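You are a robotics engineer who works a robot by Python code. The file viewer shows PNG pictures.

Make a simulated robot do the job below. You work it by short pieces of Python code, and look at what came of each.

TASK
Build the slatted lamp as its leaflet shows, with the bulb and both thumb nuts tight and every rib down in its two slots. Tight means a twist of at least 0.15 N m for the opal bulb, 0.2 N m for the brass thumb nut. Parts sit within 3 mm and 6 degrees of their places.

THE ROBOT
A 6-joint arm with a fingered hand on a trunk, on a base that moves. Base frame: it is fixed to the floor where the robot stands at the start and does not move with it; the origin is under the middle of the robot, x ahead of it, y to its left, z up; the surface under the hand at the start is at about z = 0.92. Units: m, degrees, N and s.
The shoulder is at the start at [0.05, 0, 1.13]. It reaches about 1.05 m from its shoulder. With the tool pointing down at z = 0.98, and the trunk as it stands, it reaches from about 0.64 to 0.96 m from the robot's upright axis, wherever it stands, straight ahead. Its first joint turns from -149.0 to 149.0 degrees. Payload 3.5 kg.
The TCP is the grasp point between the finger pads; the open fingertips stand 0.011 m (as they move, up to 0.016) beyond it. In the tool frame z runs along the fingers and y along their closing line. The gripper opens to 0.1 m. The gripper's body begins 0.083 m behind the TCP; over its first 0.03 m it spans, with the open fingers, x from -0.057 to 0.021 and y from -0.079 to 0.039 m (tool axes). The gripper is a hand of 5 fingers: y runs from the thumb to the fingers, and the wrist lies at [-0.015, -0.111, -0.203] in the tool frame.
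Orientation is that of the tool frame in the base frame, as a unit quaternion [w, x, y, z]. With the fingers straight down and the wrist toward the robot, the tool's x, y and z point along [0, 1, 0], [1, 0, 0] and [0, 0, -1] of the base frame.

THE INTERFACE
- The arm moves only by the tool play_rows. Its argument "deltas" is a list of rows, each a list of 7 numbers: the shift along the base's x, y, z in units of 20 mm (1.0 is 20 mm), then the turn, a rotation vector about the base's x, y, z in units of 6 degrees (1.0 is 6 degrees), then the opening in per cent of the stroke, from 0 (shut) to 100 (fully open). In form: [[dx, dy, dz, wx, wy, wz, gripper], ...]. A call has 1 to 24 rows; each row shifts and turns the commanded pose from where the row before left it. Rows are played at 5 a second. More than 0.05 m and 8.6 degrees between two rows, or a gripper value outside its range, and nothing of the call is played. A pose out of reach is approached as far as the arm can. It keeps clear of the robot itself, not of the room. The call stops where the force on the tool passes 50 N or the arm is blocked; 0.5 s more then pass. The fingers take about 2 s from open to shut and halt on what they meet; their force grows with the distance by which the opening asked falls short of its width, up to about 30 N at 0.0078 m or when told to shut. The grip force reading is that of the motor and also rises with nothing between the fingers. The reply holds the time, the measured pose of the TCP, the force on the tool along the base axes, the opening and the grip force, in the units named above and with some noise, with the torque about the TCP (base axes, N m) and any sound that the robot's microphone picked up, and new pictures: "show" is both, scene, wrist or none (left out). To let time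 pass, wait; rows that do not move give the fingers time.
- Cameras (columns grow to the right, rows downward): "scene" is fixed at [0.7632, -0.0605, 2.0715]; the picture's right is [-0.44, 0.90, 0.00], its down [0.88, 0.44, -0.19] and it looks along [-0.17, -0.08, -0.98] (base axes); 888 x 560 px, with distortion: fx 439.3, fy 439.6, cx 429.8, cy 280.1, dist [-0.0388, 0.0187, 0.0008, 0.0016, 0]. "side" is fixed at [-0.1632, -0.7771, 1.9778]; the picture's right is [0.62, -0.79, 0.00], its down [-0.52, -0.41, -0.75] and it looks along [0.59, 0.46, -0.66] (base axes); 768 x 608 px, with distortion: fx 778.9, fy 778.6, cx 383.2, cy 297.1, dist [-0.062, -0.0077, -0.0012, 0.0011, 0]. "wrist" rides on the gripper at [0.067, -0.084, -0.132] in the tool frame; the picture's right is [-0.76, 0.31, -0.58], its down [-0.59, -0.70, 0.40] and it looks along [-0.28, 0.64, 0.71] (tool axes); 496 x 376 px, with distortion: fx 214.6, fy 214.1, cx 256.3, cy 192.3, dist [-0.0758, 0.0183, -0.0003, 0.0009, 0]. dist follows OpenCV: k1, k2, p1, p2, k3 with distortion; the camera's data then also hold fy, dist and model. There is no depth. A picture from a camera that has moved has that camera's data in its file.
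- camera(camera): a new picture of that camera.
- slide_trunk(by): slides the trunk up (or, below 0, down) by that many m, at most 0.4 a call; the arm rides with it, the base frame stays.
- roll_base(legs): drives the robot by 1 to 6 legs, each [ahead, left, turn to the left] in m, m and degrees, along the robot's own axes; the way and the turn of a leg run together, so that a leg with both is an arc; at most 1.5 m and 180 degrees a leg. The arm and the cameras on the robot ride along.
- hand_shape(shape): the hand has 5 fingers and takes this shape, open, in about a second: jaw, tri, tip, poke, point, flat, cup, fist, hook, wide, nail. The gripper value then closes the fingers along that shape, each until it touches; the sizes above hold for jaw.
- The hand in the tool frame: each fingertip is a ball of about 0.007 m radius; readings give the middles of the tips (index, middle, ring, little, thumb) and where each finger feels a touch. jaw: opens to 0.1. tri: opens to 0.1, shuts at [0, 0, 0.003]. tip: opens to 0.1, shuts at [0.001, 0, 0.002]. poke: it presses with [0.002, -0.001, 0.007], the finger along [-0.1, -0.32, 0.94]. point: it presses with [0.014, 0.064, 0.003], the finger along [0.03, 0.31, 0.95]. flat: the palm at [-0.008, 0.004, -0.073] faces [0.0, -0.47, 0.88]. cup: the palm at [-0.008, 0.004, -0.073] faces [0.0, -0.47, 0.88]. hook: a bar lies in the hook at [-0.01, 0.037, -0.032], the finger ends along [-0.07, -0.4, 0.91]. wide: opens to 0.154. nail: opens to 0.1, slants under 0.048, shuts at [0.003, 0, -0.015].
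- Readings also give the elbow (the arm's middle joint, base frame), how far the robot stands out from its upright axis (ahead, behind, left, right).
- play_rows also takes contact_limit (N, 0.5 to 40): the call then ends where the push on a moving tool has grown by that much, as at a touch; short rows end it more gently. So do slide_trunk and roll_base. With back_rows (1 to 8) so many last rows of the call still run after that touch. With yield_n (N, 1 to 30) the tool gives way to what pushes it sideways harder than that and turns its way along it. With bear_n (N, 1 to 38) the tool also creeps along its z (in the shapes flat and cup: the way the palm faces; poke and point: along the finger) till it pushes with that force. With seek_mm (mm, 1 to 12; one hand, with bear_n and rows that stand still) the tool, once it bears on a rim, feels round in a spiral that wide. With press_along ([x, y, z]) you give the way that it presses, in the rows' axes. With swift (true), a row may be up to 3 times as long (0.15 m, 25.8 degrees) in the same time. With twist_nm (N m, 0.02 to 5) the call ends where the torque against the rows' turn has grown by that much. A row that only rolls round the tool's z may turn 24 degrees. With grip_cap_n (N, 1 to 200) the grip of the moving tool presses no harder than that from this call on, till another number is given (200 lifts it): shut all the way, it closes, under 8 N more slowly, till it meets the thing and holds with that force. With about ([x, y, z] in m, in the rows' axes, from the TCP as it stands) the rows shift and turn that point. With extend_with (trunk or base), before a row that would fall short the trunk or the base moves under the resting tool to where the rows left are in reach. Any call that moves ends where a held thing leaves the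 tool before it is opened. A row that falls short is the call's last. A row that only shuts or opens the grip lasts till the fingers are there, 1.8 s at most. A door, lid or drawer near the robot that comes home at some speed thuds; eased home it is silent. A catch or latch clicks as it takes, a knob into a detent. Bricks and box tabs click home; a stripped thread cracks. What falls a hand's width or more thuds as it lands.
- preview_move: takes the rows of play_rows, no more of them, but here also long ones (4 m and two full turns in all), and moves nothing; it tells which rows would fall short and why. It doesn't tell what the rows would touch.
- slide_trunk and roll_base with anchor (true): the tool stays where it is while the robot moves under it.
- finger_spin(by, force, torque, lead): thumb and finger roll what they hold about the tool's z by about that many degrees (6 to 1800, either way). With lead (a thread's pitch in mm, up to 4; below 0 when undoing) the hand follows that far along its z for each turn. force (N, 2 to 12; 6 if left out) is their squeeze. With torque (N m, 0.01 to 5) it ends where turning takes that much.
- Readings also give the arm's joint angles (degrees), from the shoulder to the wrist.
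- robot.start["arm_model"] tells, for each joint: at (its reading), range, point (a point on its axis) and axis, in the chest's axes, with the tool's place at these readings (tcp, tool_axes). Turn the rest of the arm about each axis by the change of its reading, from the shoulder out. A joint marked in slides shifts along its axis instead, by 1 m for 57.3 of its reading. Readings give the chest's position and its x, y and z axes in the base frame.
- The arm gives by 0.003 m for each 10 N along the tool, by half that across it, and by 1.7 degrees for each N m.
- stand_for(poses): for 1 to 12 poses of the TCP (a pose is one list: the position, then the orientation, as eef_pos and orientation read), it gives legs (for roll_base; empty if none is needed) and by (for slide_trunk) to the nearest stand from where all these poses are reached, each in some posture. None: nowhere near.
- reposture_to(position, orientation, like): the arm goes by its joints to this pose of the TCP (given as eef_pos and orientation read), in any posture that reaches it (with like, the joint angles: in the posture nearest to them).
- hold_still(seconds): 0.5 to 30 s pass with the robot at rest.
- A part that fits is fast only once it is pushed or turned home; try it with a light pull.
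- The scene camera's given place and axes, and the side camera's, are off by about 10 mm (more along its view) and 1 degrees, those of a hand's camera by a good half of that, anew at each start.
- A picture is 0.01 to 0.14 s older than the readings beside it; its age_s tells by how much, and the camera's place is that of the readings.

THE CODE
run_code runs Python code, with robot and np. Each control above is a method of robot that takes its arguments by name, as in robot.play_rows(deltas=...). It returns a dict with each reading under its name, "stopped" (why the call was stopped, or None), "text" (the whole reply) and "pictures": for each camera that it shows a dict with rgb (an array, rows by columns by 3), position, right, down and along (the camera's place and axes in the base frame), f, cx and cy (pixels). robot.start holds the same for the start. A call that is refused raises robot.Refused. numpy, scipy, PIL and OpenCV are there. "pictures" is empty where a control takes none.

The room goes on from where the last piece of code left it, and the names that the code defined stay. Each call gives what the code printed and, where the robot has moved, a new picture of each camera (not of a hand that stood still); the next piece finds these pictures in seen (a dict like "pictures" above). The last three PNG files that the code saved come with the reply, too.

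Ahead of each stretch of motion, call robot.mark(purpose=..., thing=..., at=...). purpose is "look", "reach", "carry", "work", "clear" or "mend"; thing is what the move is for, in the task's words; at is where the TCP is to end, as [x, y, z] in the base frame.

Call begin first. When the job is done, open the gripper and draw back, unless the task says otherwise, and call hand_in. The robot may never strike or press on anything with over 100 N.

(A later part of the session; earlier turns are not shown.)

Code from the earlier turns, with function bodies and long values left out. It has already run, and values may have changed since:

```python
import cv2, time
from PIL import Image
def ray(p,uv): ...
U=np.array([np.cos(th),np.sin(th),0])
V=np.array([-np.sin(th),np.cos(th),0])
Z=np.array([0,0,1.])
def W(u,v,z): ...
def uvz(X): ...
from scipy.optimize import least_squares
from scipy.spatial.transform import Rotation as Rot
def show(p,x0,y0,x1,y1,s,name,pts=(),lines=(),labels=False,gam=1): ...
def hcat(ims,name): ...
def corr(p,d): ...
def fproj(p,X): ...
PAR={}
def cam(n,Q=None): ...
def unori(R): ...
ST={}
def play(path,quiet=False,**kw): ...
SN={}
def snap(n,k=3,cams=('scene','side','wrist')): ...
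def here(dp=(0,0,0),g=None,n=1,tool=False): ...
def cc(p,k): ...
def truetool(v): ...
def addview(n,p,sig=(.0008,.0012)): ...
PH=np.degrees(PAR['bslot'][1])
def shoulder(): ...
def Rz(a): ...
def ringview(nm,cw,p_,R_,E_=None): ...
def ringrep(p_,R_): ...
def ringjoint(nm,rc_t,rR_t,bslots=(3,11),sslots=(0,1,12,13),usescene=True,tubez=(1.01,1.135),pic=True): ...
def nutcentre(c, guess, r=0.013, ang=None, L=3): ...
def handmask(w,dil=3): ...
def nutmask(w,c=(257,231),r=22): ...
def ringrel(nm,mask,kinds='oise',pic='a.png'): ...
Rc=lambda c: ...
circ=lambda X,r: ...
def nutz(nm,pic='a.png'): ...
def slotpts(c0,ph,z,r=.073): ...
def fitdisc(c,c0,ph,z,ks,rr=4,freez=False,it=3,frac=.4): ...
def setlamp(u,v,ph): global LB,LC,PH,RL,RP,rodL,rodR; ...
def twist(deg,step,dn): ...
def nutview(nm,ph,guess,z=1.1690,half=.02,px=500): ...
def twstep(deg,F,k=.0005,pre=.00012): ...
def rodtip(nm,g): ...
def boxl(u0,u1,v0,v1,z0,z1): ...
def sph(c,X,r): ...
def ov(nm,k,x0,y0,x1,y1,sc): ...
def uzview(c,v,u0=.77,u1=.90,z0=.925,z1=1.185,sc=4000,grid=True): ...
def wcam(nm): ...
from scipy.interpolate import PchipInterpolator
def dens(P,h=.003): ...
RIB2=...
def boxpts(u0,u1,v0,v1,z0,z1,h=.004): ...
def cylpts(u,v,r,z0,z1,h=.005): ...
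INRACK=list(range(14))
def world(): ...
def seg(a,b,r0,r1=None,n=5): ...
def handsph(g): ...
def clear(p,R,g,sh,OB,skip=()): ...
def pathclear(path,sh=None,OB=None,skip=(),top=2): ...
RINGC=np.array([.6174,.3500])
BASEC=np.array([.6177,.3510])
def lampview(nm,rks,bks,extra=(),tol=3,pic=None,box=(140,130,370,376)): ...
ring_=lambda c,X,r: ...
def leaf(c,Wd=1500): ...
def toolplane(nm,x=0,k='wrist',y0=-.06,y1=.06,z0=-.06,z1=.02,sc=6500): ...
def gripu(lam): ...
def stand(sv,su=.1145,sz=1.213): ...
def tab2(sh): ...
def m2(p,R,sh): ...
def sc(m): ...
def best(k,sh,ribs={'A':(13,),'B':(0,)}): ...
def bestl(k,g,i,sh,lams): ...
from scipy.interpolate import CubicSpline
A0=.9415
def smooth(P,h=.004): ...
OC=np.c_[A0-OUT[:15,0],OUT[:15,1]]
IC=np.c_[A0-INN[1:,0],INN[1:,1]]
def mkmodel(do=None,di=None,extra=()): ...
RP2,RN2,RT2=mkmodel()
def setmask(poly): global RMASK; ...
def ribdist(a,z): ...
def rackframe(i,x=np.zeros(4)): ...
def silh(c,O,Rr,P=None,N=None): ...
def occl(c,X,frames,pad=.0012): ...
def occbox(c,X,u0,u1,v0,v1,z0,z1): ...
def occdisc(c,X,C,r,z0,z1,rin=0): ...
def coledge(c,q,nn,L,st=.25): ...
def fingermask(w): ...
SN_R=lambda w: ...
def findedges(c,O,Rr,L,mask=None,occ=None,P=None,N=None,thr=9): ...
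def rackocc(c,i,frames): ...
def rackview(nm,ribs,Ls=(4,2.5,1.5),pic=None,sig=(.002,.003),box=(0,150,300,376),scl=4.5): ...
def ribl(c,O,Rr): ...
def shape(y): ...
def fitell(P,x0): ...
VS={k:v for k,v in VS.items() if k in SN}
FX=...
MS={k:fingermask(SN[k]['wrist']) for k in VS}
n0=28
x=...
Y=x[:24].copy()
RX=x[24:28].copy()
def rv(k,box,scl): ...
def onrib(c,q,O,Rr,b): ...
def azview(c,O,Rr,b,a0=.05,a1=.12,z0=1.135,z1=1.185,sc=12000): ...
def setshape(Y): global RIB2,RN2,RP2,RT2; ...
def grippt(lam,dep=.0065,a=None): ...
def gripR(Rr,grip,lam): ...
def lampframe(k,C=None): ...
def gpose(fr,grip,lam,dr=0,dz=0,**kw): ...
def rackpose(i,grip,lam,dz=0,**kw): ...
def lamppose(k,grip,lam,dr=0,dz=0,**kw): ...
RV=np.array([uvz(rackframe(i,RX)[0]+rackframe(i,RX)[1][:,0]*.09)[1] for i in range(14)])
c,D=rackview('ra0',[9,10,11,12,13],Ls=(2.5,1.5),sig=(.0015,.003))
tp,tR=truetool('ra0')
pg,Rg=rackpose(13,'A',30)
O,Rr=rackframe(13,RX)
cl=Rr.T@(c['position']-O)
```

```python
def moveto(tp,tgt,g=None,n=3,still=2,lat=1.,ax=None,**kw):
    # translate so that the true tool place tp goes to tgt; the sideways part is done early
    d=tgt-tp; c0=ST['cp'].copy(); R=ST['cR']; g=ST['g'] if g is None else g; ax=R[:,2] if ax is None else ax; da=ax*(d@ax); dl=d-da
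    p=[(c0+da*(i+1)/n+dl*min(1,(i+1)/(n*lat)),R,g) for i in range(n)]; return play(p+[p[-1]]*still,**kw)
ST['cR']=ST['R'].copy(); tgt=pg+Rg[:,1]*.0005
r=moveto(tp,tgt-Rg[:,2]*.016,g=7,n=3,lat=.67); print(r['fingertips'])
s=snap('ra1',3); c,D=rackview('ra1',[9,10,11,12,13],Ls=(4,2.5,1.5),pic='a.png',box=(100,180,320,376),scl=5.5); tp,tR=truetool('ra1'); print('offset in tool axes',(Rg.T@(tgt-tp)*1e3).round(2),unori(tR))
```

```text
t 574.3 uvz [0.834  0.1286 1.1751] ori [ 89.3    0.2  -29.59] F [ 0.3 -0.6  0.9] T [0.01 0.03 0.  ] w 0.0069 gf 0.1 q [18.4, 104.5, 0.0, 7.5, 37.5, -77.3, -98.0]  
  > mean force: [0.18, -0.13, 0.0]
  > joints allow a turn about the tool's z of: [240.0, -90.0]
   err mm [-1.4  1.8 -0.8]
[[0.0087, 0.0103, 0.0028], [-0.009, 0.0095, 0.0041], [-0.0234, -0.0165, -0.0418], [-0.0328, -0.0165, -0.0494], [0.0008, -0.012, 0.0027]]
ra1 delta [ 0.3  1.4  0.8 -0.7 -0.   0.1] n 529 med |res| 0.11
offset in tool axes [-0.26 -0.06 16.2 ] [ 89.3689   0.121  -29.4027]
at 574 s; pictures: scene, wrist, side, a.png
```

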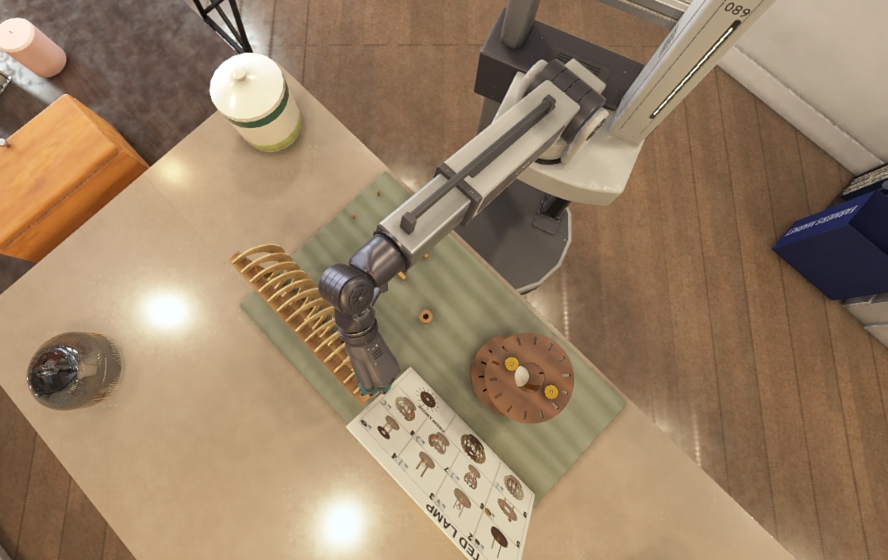

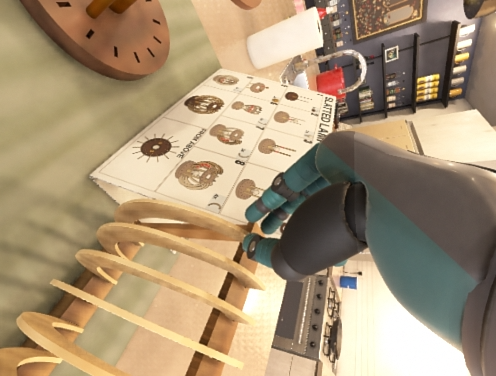

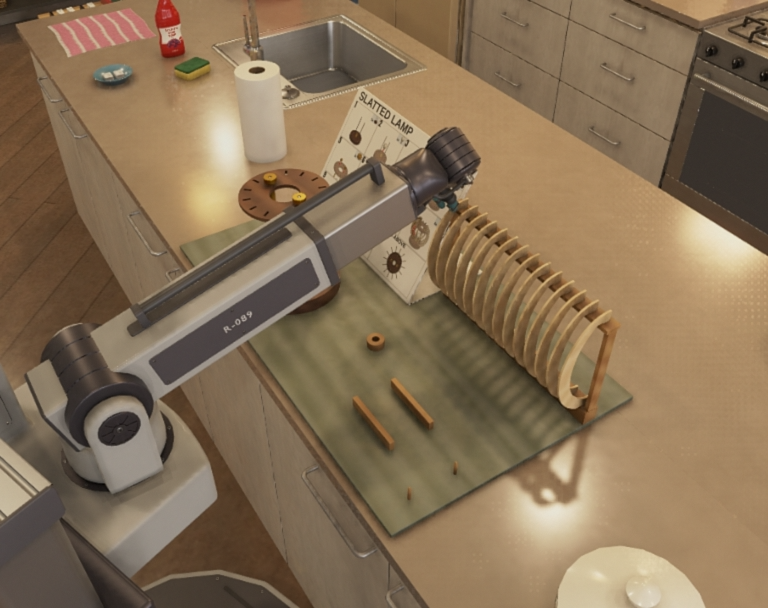

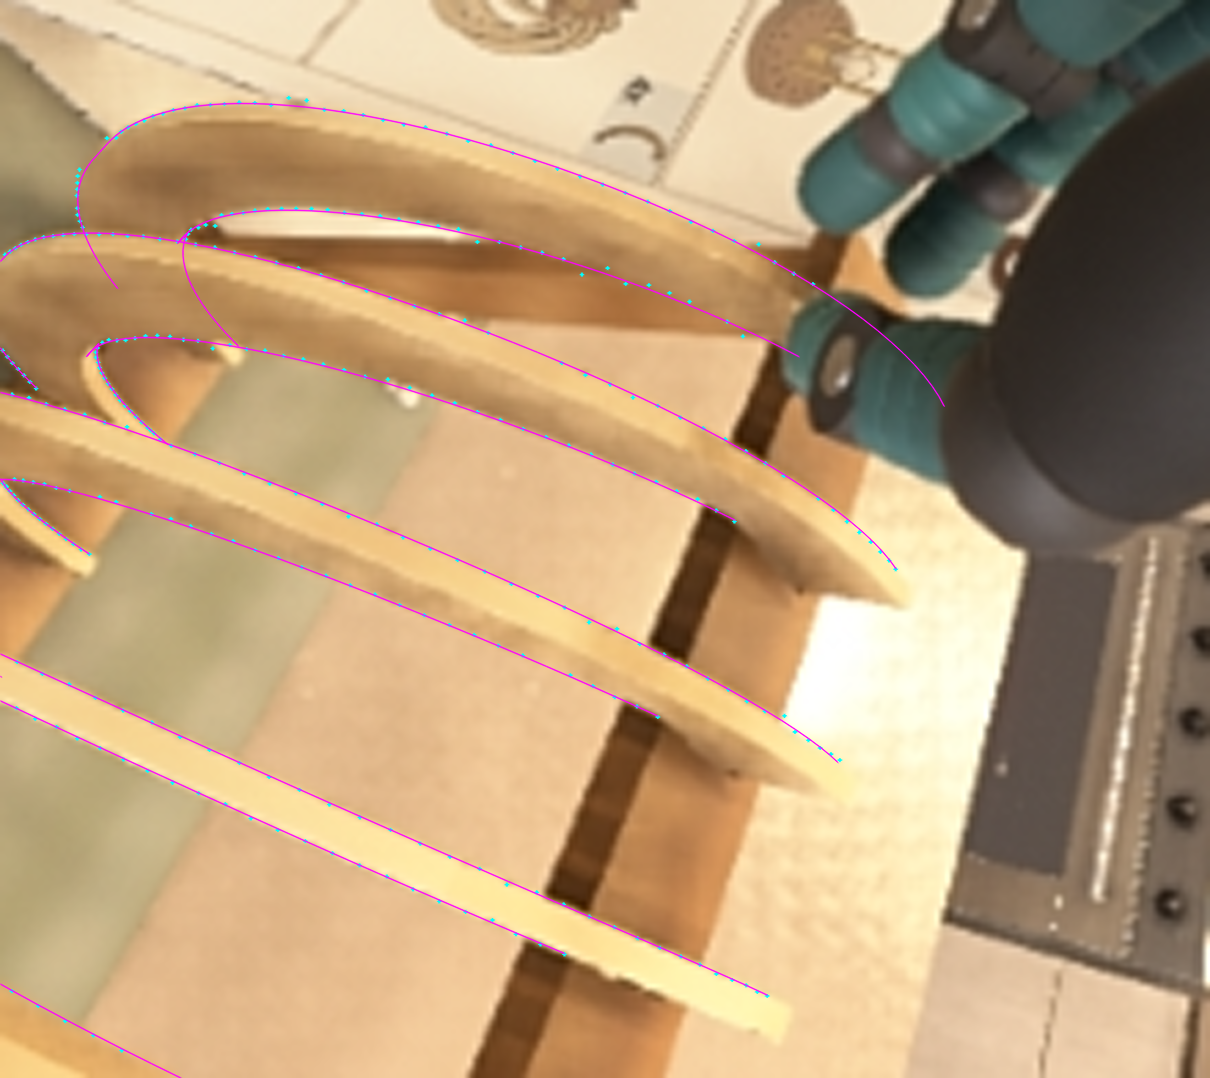

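```python
tgt=pg+Rg[:,1]*.0009
r=moveto(tp,tgt,n=3,still=1,lat=.34,contact_limit=3)
if not r['stopped']:
    r=play(here(g=0,n=2),grip_cap_n=12); print(r['fingertips'])
s=snap('ra2',3); c,D=rackview('ra2',[9,10,11,12],Ls=(4,2.5,1.5),pic=None); tp,tR=truetool('ra2'); print('offset in tool axes',(Rg.T@(tgt-tp)*1e3).round(2),unori(tR))
show(s['wrist'],100,180,320,376,5.5,'a.png',lines=[l for i in(11,12,13) for l in ribl(c,*rackframe(i,RX))]);
```

```text
t 575.4 uvz [0.8434 0.1286 1.1611] ori [ 89.32   0.14 -29.26] F [-1.  -0.9  0.4] T [ 0.01 -0.01 -0.01] w 0.0069 gf 0.0 q [18.4, 103.0, 0.0, 7.8, 37.7, -76.2, -98.9]  
  > joints allow a turn about the tool's z of: [240.0, -90.0]
   err mm [-0.3  1.5 -0.9]
t 576.5 uvz [0.8437 0.1276 1.1606] ori [ 89.32   0.14 -29.26] F [ 1.1 -2.3 -0.4] T [-0.06 -0.03  0.04] w 0.0047 gf 12.1 q [18.4, 103.0, 0.0, 7.8, 37.7, -76.2, -99.0]  
  > mean force: [0.18, -0.29, 0.15]
  > touch: [[0.0083, 0.0045, 0.0015], [-0.0088, 0.0023, 0.0035], -, -, [0.0005, -0.0007, 0.0013]]
  > joints allow a turn about the tool's z of: [240.0, -90.0]
   err mm [-0.   0.5 -1.4]
[[0.0078, 0.0086, 0.0025], [-0.0088, 0.0073, 0.0036], [-0.023, -0.0178, -0.0451], [-0.0321, -0.0171, -0.0541], [-0.0003, -0.0054, 0.0023]]
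ra2 delta [-1.2 -0.   0.2 -0.4  0.2 -0.3] n 423 med |res| 0.12
offset in tool axes [-0.18  0.19 -1.49] [ 89.4833   0.0786 -29.471 ]
at 577 s; pictures: scene, wrist, side, a.png
```

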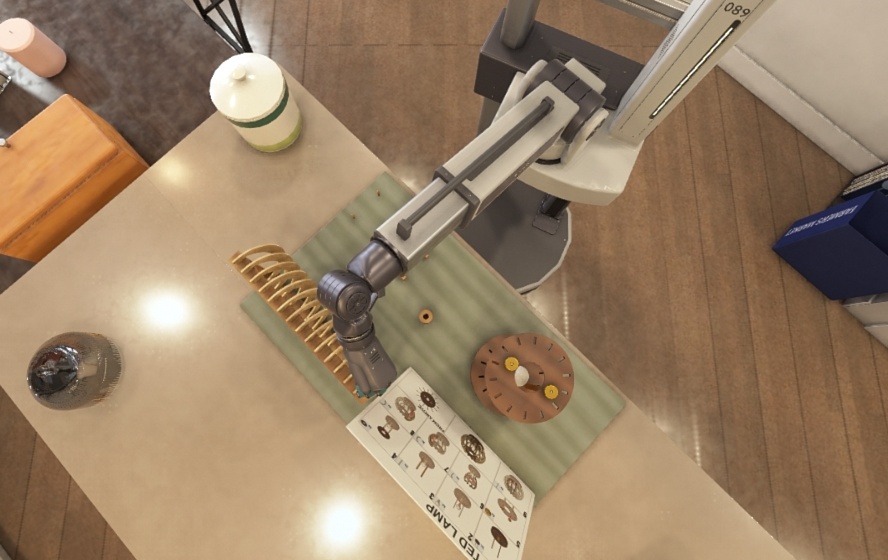

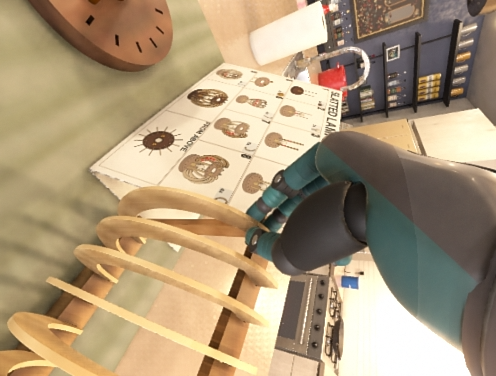

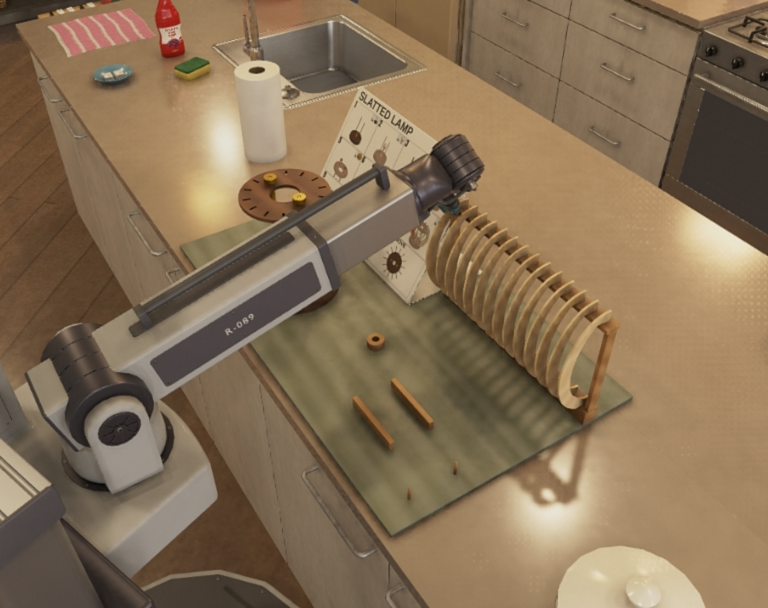

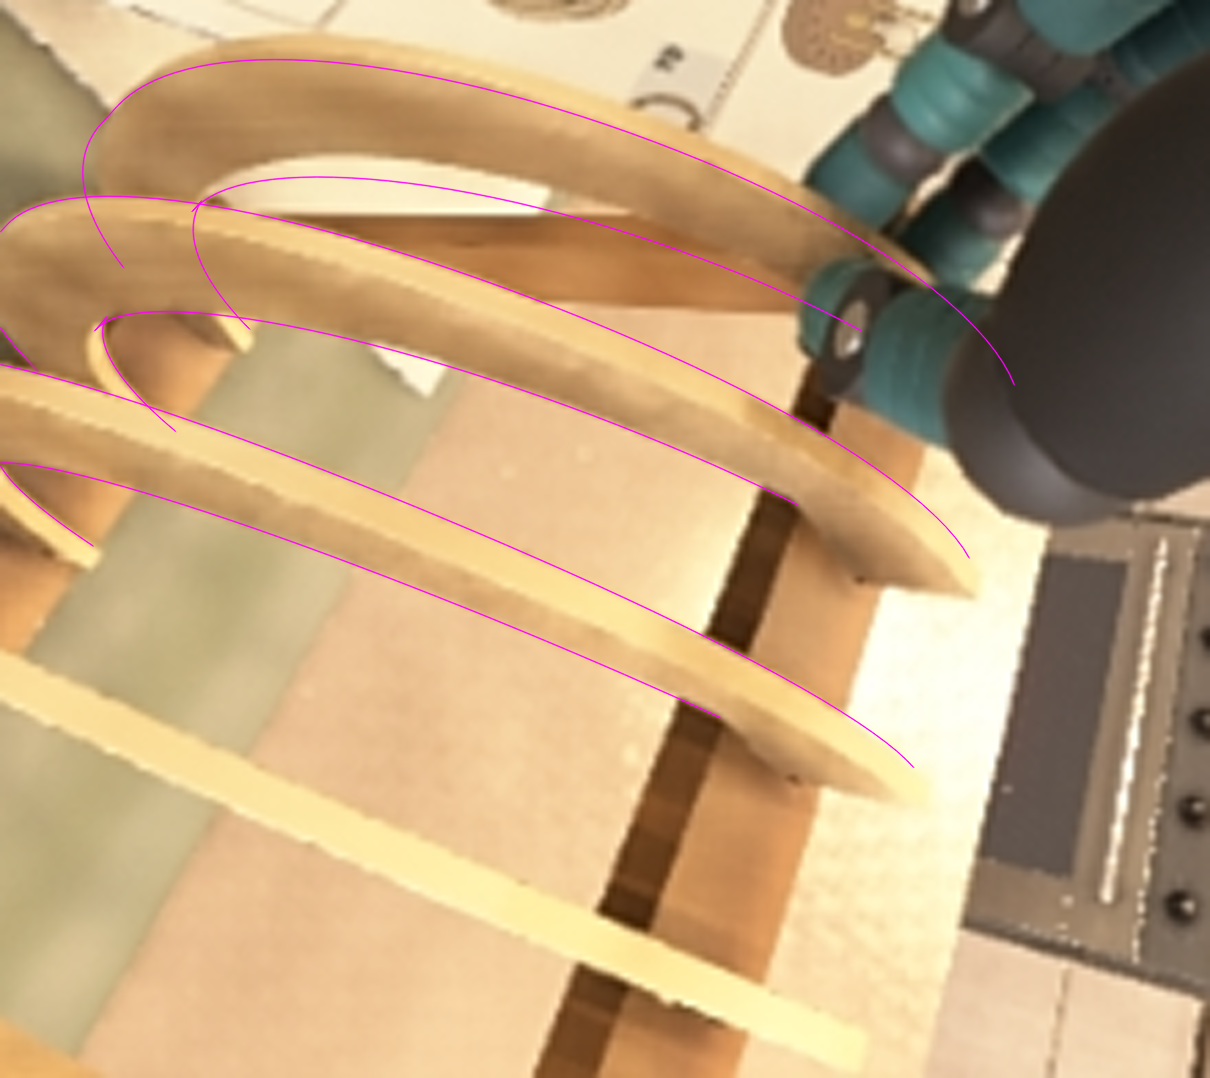

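```python
robot.mark(purpose='carry',thing='rib',at=lamppose(3,'A',30)[0].tolist())
r=play(here((0,0,.022),g=0,n=4)+here((0,0,.022),g=0,n=1),contact_limit=6); print(r['fingertips'])
s=snap('ra3',3); c,D=rackview('ra3',[9,10,11,12],Ls=(4,2.5,1.5),pic=None)
O,Rr=rackframe(13,RX)
show(s['wrist'],80,160,320,376,5,'a.png',lines=[l for l in ribl(c,O+Z*.022,Rr)]); hcat([show(SN['ra2']['side'],405,180,495,310,7,None),show(s['side'],405,180,495,310,7,None)],'b.png')
```

```text
t 577.9 uvz [0.8431 0.1282 1.1825] ori [ 89.32   0.14 -29.26] F [ 0.1 -0.4 -0.5] T [-0.03  0.01  0.02] w 0.0009 gf 12.0 q [18.3, 105.0, 0.0, 8.1, 37.4, -77.7, -97.7]  
  > touch: [[0.0087, 0.0038, 0.0026], [-0.0078, 0.002, 0.0029], -, -, [0.0001, -0.001, 0.0028]]
  > joints allow a turn about the tool's z of: [240.0, -90.0]
   err mm [-0.6  1.1 -1.5]
[[0.0086, 0.0089, 0.003], [-0.0088, 0.0073, 0.0036], [-0.0229, -0.0195, -0.054], [-0.0313, -0.0173, -0.0624], [-0.0003, -0.0054, 0.0023]]
ra3 delta [-0.   0.3  1.4  0.1  0.9  0.4] n 430 med |res| 0.12
at 578 s; pictures: scene, wrist, side, a.png, b.png
```

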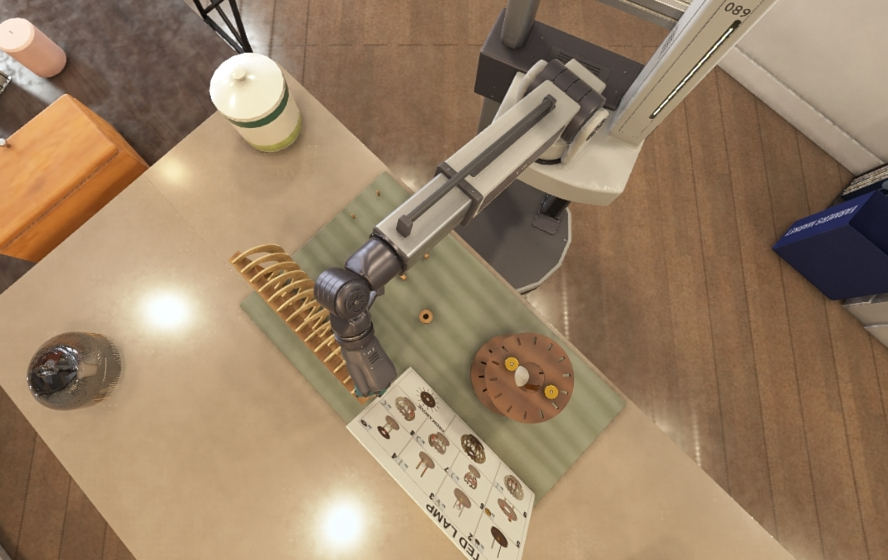

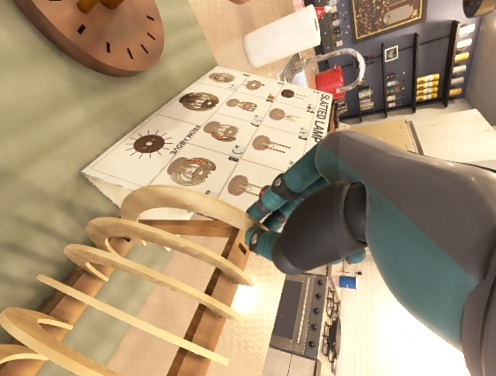

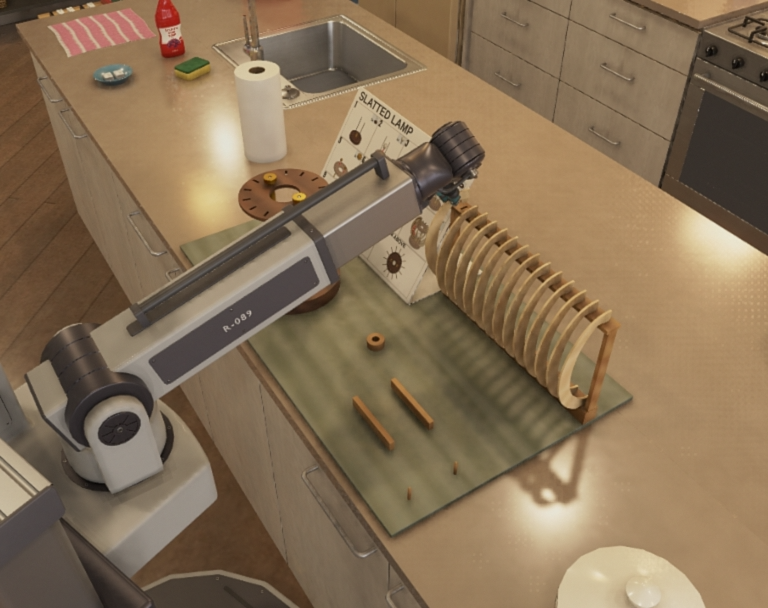

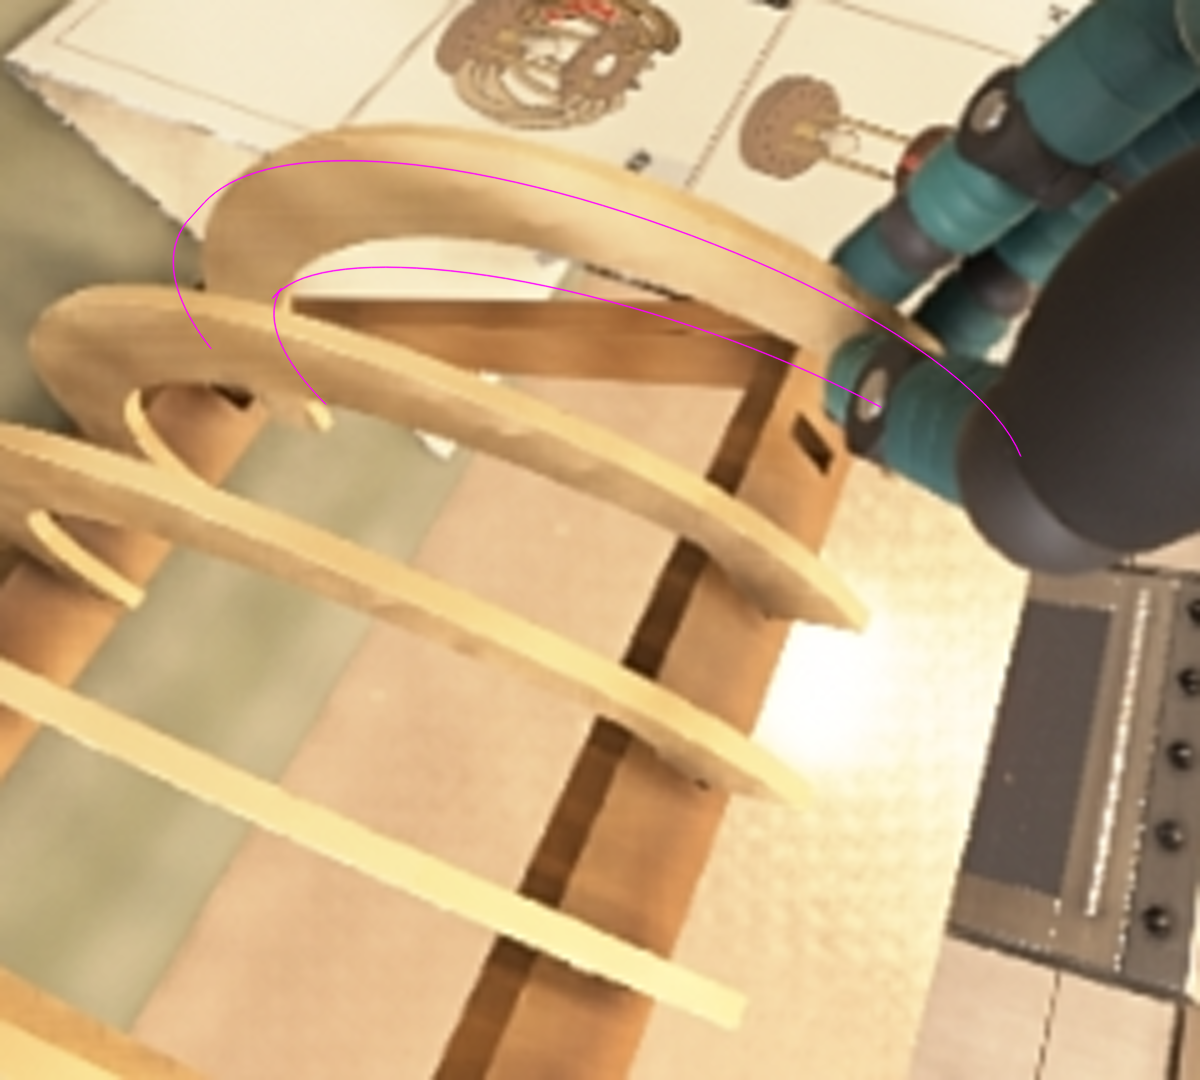

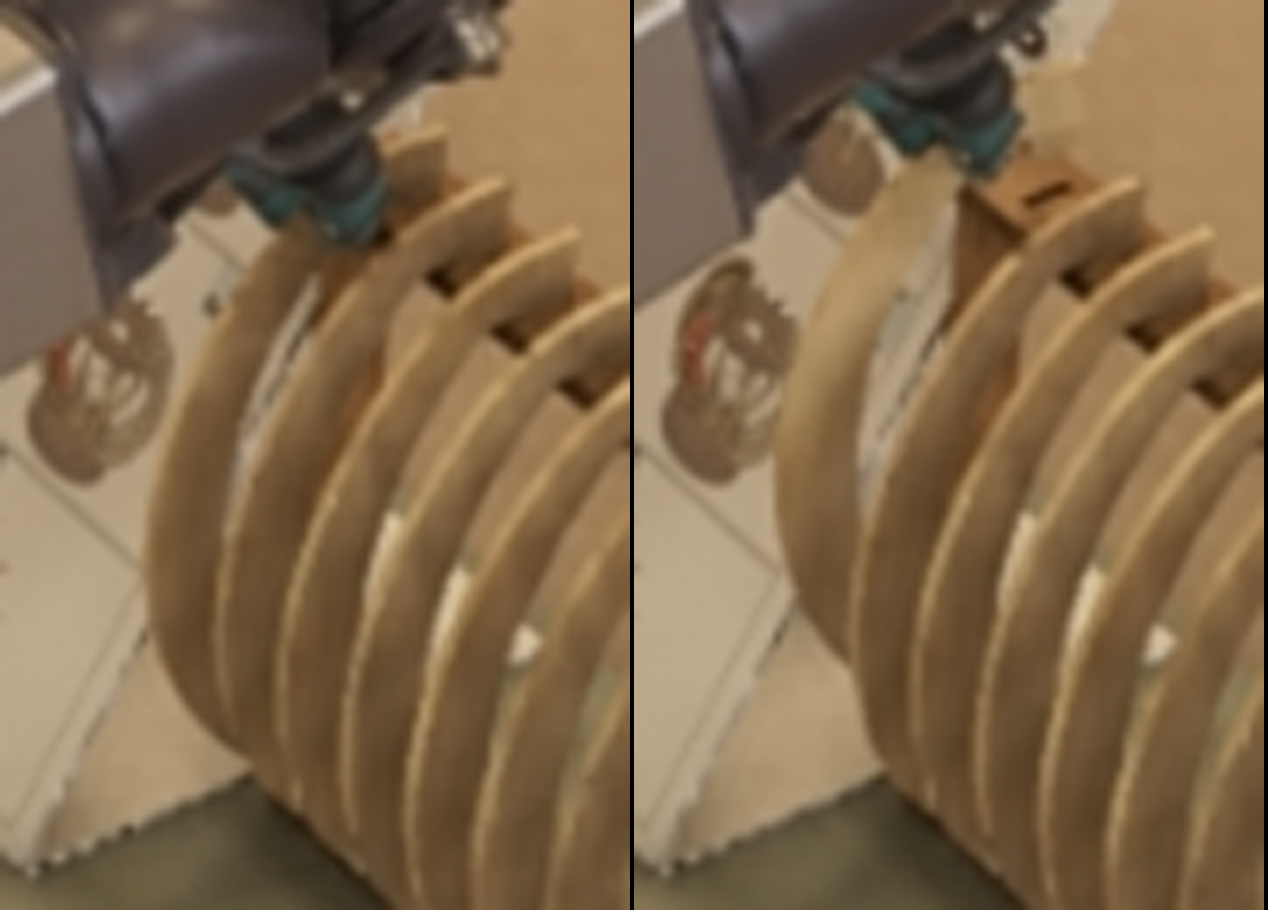

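```python
def ribfit(c,O,Rr,pin,Ls=(8,5,3,2,1.5),mask=None,occ=None,sig=(.002,.002,.002,.06,.06,.06),more=(),pr=True,P=None,N=None):
    # pose about the pinch point pin (rib axes); more: other cameras as (c,mask,occ)
    x=np.zeros(6); pin=np.array([pin[0],0,pin[1]]); X0=O+Rr@pin
    def un_(y): R_=Rr@Rot.from_rotvec(y[3:]).as_matrix(); return X0+Rr@y[:3]-R_@pin,R_
    cams=[(c,mask,occ,.35,9)]+[(a,b,d,.5,1.5) for a,b,d in more]
    for L in Ls:
        DD=[findedges(cc_,*un_(x),min(L,Lm),m_,o_,P,N) if (L<=3 or j==0) else None for j,(cc_,m_,o_,_,Lm) in enumerate(cams)]
        def f(y):
            O_,R_=un_(y); return np.r_[np.concatenate([((fproj(cm[0],O_+d[1]@R_.T)-d[2])*d[3]).sum(1)*d[4]/cm[3]/max(1,L/2) for cm,d in zip(cams,DD) if d is not None and len(d[0])]),y/np.array(sig)*2]
        so=least_squares(f,x,x_scale=[1e-3]*3+[1e-2]*3,loss='cauchy'); x=so.x
    O_,R_=un_(x); d=DD[0]; e=((fproj(c,O_+d[1]@R_.T)-d[2])*d[3]).sum(1); cov=np.linalg.pinv(so.jac.T@so.jac)
    if pr: print('rib fit: shift mm',(x[:3]*1e3).round(2),'turn deg (about e,t,z)',np.degrees(x[3:]).round(2),'n',[len(d[0]) for d in DD if d is not None],'med %.2f'%np.median(np.abs(e)),'sd',(np.sqrt(np.diag(cov))*[1e3,1e3,1e3,57,57,57]).round(2))
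    return O_,R_,DD
def tilt(Rr): return np.degrees([np.arcsin(Rr[2,0]),np.arcsin(Rr[2,1])]).round(2)
fr={i:rackframe(i,RX) for i in range(13)}; w=s['wrist']; M=fingermask(w); PIN=grippt(30)
Oh,Rh,DD=ribfit(c,O+Z*.0215,Rr,PIN,mask=M,occ=rackocc(c,13,fr))
show(w,80,160,320,376,5,'a.png',lines=ribl(c,Oh,Rh),pts=DD[0][2])
TB=np.array([.073,0,.9615]); TT=np.array([.073,0,1.1553])
print('bottom tab moved',(Rr.T@(Oh+Rh@TB-O-Rr@TB)*1e3).round(1),'top',(Rr.T@(Oh+Rh@TT-O-Rr@TT)*1e3).round(1))
tp,tR=truetool('ra3'); GO,GR=tR.T@(Oh-tp),tR.T@Rh
```

```text
rib fit: shift mm [-1.17 -3.78 -0.3 ] turn deg (about e,t,z) [-0.23  0.08 -8.46] n [89] med 0.12 sd [1.78 0.63 0.73 0.17 0.81 0.42]
bottom tab moved [-1.2 -0.9 21.2] top [-0.9 -0.1 21.2]
at 578 s; pictures: a.png
```

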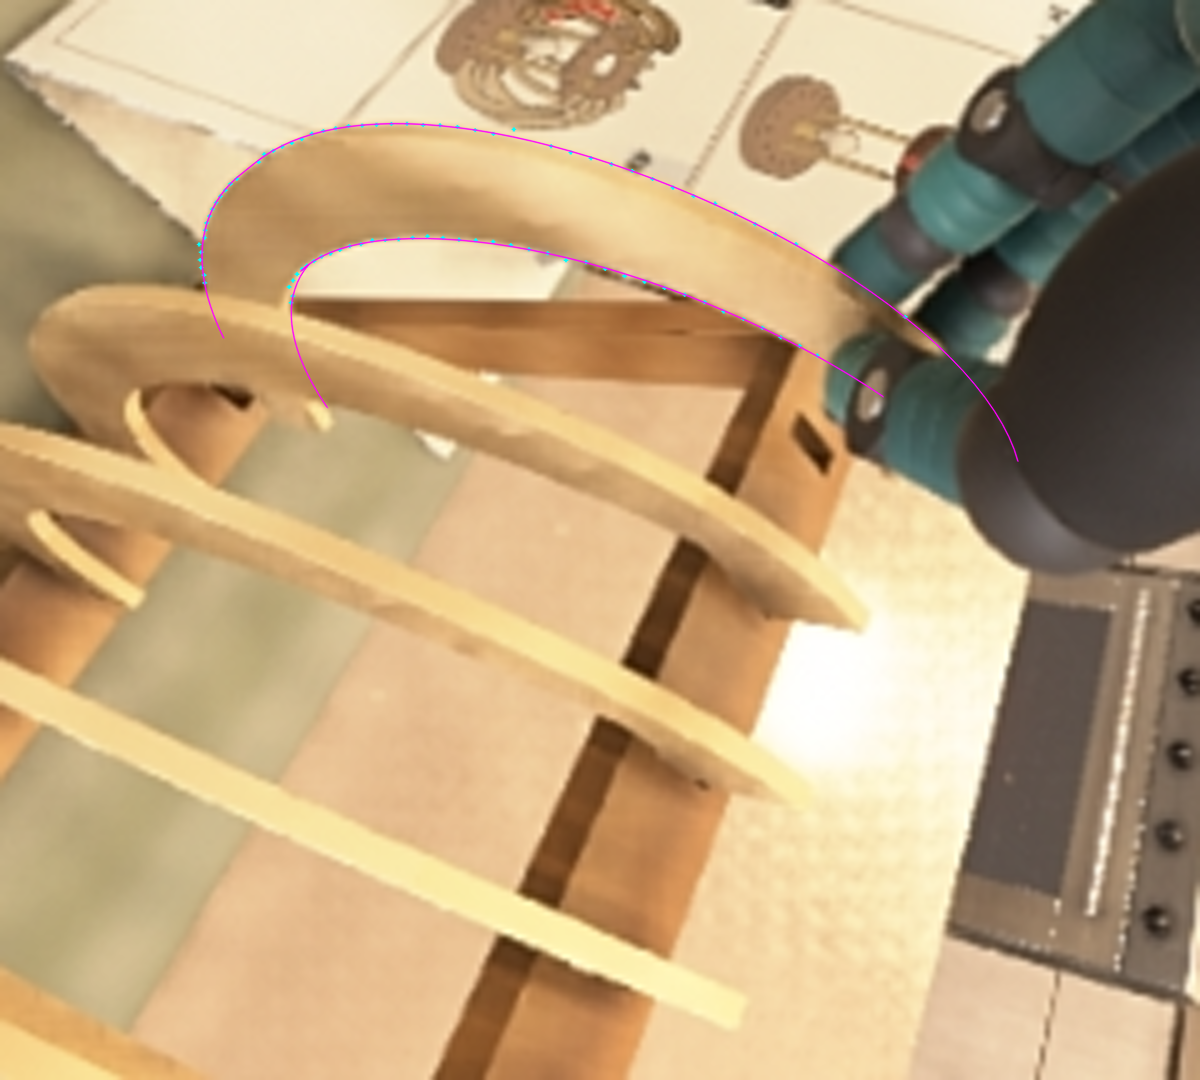

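```python
def frm(u,v,ph,dz,te=0,tt=0):
    a=np.radians(ph); e=W(np.cos(a),np.sin(a),0); Rr=np.array([e,np.cross(Z,e),Z]).T@Rot.from_rotvec(np.radians([te,tt,0])).as_matrix()
    return W(u,v,1.1553+dz)-Rr@TT,Rr
def orb(ph,dr,dz,dirn=None,**kw):
    a=np.radians(ph); C=(RINGC+BASEC)/2; return frm(C[0]+(.073+dr)*np.cos(a),C[1]+(.073+dr)*np.sin(a),ph if dirn is None else dirn,dz,**kw)
def tool4(fr): R=fr[1]@GR.T; return fr[0]-R@GO,R
def ribpts():
    P=np.c_[A0-RIB2[:,0],0*RIB2[:,0],RIB2[:,1]]; return np.vstack([P,[(a,0,z) for a in(.066,.073,.08) for z in(1.1553-TABT,.9615-TABB)]])
TABT=TABB=.012
def carrycheck(path,OB=None,sh=None,pr=True,every=1):
    OB=OB or world(); sh=shoulder() if sh is None else sh; P=ribpts()@GR.T+GO; worst=[]; mm=[]
    for j,(p,R,g) in enumerate(path):
        X=(p+P@R.T)@np.array([U,V,Z]).T; c_=sorted([(float(T.query(X)[0].min())-.002,'rib',o) for o,T in OB.items()]+[(float(X[:,2].min()-.953),'rib','slats')]); h=clear(p,R,4,sh,OB); m=m2(p,R,sh); mm.append(m); worst.append((c_[0],h[0]))
        if pr and j%every==0: print(uvz(p).round(3),np.round(unori(R)),m.round(0),[(round(a*1e3),k,o) for a,k,o in (c_[0],c_[1],h[0])])
    return np.min(mm,0).round(1),min(w[0] for w in worst),min(w[1] for w in worst)
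def planF(frs,start,**kw):
    # smooth path through rib poses: the top tab's place and the rib's turn are splined, then turned into tool poses
    K=[]; prev=None
    for O,Rr in [start]+list(frs):
        e=uvz(Rr[:,0]); ph=np.degrees(np.arctan2(e[1],e[0])); ph=ph if prev is None else ph+360*np.round((prev-ph)/360); prev=ph
        t=uvz(O+Rr@TT); rv=np.degrees(Rot.from_matrix(frm(0,0,ph,0)[1].T@Rr).as_rotvec()); K.append([t[0],t[1],ph,t[2]-1.1553,rv[0],rv[1]])
    K=np.array(K); vmax=kw.get('vmax',.04); wmax=kw.get('wmax',7.5)
    seg=np.maximum(np.maximum(np.linalg.norm(np.diff(K[:,[0,1,3]],axis=0),axis=1)/vmax,np.linalg.norm(np.diff(K[:,[2,4,5]],axis=0),axis=1)/wmax),.6); t=np.r_[0,np.cumsum(seg)]
    sp=PchipInterpolator(t,K); ts=np.linspace(0,t[-1],300); TP=[tool4(frm(*k)) for k in sp(ts)]; Pp=np.array([a for a,_ in TP]); Rs=Rot.from_matrix([b for _,b in TP])
    c=np.r_[0,np.cumsum(np.maximum(np.maximum(np.linalg.norm(np.diff(Pp,axis=0),axis=1)/vmax,np.degrees((Rs[1:]*Rs[:-1].inv()).magnitude())/wmax),np.diff(ts)*.9))]
    n=int(np.ceil(c[-1]+1.1)); w_=np.ones(n); w_[0]=.5; w_[-1]=.4; s_=np.interp(np.cumsum(w_)/w_.sum()*c[-1],c,ts)
    return [(*tool4(frm(*k)),0) for k in sp(s_)]
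def rebase(path,tp,tR):
    # true poses -> commanded poses, by the present difference between aim and truth
    dR=ST['cR']@tR.T; return [(p+(ST['cp']-tp),dR@R,g) for p,R,g in path]
INRACK.remove(13); OB=world()
p1=planF([frm(.83,.127,171,.024),frm(.785,.135,160,.026)],(Oh,Rh)); print(carrycheck(p1,OB))
p2=planF([frm(.765,.23,122,.026),frm(.745,.335,97,.026),frm(.70,.43,90,.025),orb(PH+3*360/14,.012,.022),orb(PH+3*360/14,0,.02)],frm(.785,.135,160,.026)); print(carrycheck(p2,OB))
```

```text
[0.826 0.129 1.184] [ 90.  -0. -29.] [ 16. 124.] [(8, 'rib', 'rackframe'), (19, 'rib', 'slats'), (21, 'thumb', 'ribs')]
[0.789 0.131 1.186] [ 88.  -0. -29.] [14. 87.] [(21, 'rib', 'slats'), (24, 'rib', 'ribs'), (44, 'thumb', 'ribs')]
[0.765 0.139 1.187] [ 81.  -0. -29.] [13. 53.] [(22, 'rib', 'slats'), (29, 'rib', 'ribs'), (66, 'thumb', 'ribs')]
[0.759 0.142 1.187] [ 79.  -0. -29.] [13. 44.] [(23, 'rib', 'slats'), (31, 'rib', 'leaflet'), (72, 'thumb', 'ribs')]
(array([13. , 43.6]), (0.00807603531354044, 'rib', 'rackframe'), (0.02119324644307686, 'thumb', 'ribs'))
[0.758 0.149 1.187] [ 75.  -0. -29.] [14. 39.] [(23, 'rib', 'slats'), (26, 'rib', 'leaflet'), (76, 'thumb', 'ribs')]
[0.756 0.166 1.187] [ 68.  -0. -29.] [19. 33.] [(17, 'rib', 'leaflet'), (23, 'rib', 'slats'), (87, 'thumb', 'ribs')]
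[0.754 0.185 1.187] [ 61.  -0. -29.] [28. 31.] [(14, 'rib', 'leaflet'), (23, 'rib', 'slats'), (99, 'index', 'rackframe')]
[0.752 0.207 1.187] [ 54.  -0. -29.] [29. 34.] [(17, 'rib', 'leaflet'), (23, 'rib', 'slats'), (97, 'index', 'lamp')]
[0.75  0.23  1.187] [ 47.  -0. -29.] [30. 43.] [(21, 'rib', 'leaflet'), (23, 'rib', 'slats'), (88, 'index', 'lamp')]
[0.749 0.254 1.187] [ 40.  -0. -29.] [30. 57.] [(23, 'rib', 'slats'), (26, 'rib', 'leaflet'), (70, 'thumb', 'lamp')]
[0.747 0.279 1.187] [ 33.  -0. -29.] [31. 76.] [(23, 'rib', 'slats'), (30, 'rib', 'leaflet'), (56, 'thumb', 'lamp')]
[0.746 0.306 1.187] [ 26.  -0. -29.] [ 31. 101.] [(23, 'rib', 'slats'), (30, 'rib', 'lamp'), (44, 'thumb', 'lamp')]
[0.743 0.339 1.187] [ 19.  -0. -29.] [ 32. 131.] [(23, 'rib', 'slats'), (34, 'rib', 'lamp'), (36, 'thumb', 'lamp')]
[0.736 0.376 1.187] [ 14.  -0. -29.] [ 33. 159.] [(22, 'rib', 'slats'), (29, 'rib', 'lamp'), (32, 'thumb', 'lamp')]
[0.726 0.412 1.187] [ 12.  -0. -29.] [ 30. 149.] [(22, 'rib', 'slats'), (23, 'rib', 'lamp'), (34, 'thumb', 'lamp')]
[0.711 0.446 1.187] [ 10.  -0. -29.] [ 27. 130.] [(22, 'rib', 'lamp'), (22, 'rib', 'slats'), (41, 'thumb', 'lamp')]
[0.683 0.459 1.186] [  8.  -0. -29.] [ 24. 132.] [(12, 'rib', 'lamp'), (21, 'rib', 'slats'), (37, 'thumb', 'lamp')]
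[0.646 0.462 1.185] [  6.  -0. -29.] [ 21. 148.] [(10, 'rib', 'lamp'), (20, 'rib', 'slats'), (29, 'thumb', 'lamp')]
[0.622 0.461 1.183] [  5.  -0. -29.] [ 19. 160.] [(8, 'rib', 'lamp'), (18, 'rib', 'slats'), (26, 'thumb', 'lamp')]
[0.622 0.451 1.181] [  5.  -0. -29.] [ 19. 162.] [(6, 'rib', 'lamp'), (9, 'rib', 'nuts'), (19, 'thumb', 'lamp')]
(array([14.3, 30.7]), (0.006215767618104235, 'rib', 'lamp'), (0.01937889245223078, 'thumb', 'lamp'))
at 578 s; pictures: none, as the robot has not moved
```

```python
p1=planF([frm(.83,.127,171,.024),frm(.775,.135,160,.026)],(Oh,Rh)); print(carrycheck(p1,OB,pr=False))
p=rebase(p1,tp,tR); r=play(p+[p[-1]]); print(r['fingertips'])
s=snap('ra4',6); w=s['wrist']; c,D=rackview('ra4',[8,9,10,11,12],Ls=(4,2.5,1.5)); tp,tR=truetool('ra4'); M=fingermask(w)
cs=cc(s['side'],'side'); cn=cc(s['scene'],'scene')
Oh,Rh,DD=ribfit(c,tp+tR@GO,tR@GR,PIN,mask=M,Ls=(5,3,2,1.5))
show(w,100,160,300,320,7,'a.png',lines=ribl(c,Oh,Rh),pts=DD[0][2]); show(s['side'],370,190,470,340,7,'b.png',lines=ribl(cs,Oh,Rh)); 
print(Rh.T@(c['position']-Oh),Rh.T@(cs['position']-Oh))
Image.fromarray(np.vstack([np.hstack([azview(c,Oh,Rh,.002,z0=.94,z1=.99),azview(cs,Oh,Rh,.002,z0=.94,z1=.99)]),np.hstack([azview(c,Oh,Rh,.002),azview(cs,Oh,Rh,.002)])])).save('c.png')
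```

```text
(array([12.7, 34.2]), (0.008151657344403916, 'rib', 'rackframe'), (0.021341884770082035, 'thumb', 'ribs'))
t 579.1 uvz [0.7473 0.1416 1.1878] ori [ 78.61   0.29 -29.33] F [-0.8  0.2  0.4] T [-0.03 -0.02  0.04] w 0.0006 gf 12.1 q [14.4, 108.9, 0.0, 2.0, 29.6, -73.2, -83.3]  
  > touch: [[0.0089, 0.0048, 0.0021], [-0.0085, 0.0021, 0.0036], -, -, [-0.001, -0.0009, 0.0034]]
  > joints allow a turn about the tool's z of: [10.0, -80.0]
   err mm [-0.3  0.9 -1. ]
[[0.0086, 0.0089, 0.003], [-0.0088, 0.0073, 0.0036], [-0.0234, -0.0176, -0.0541], [-0.0309, -0.0169, -0.0623], [-0.0001, -0.0059, 0.0031]]
ra4 delta [ 0.  -0.1  1.4  0.5  0.2  0.1] n 442 med |res| 0.15
rib fit: shift mm [-0.12 -0.1  -0.12] turn deg (about e,t,z) [-1.23  0.48 -1.06] n [112] med 0.11 sd [0.86 0.51 0.62 0.1  0.43 0.23]
[0.2063 0.1063 1.247 ] [0.3715 1.082  1.982 ]
at 579 s; pictures: scene, wrist, side, a.png, b.png, c.png
```

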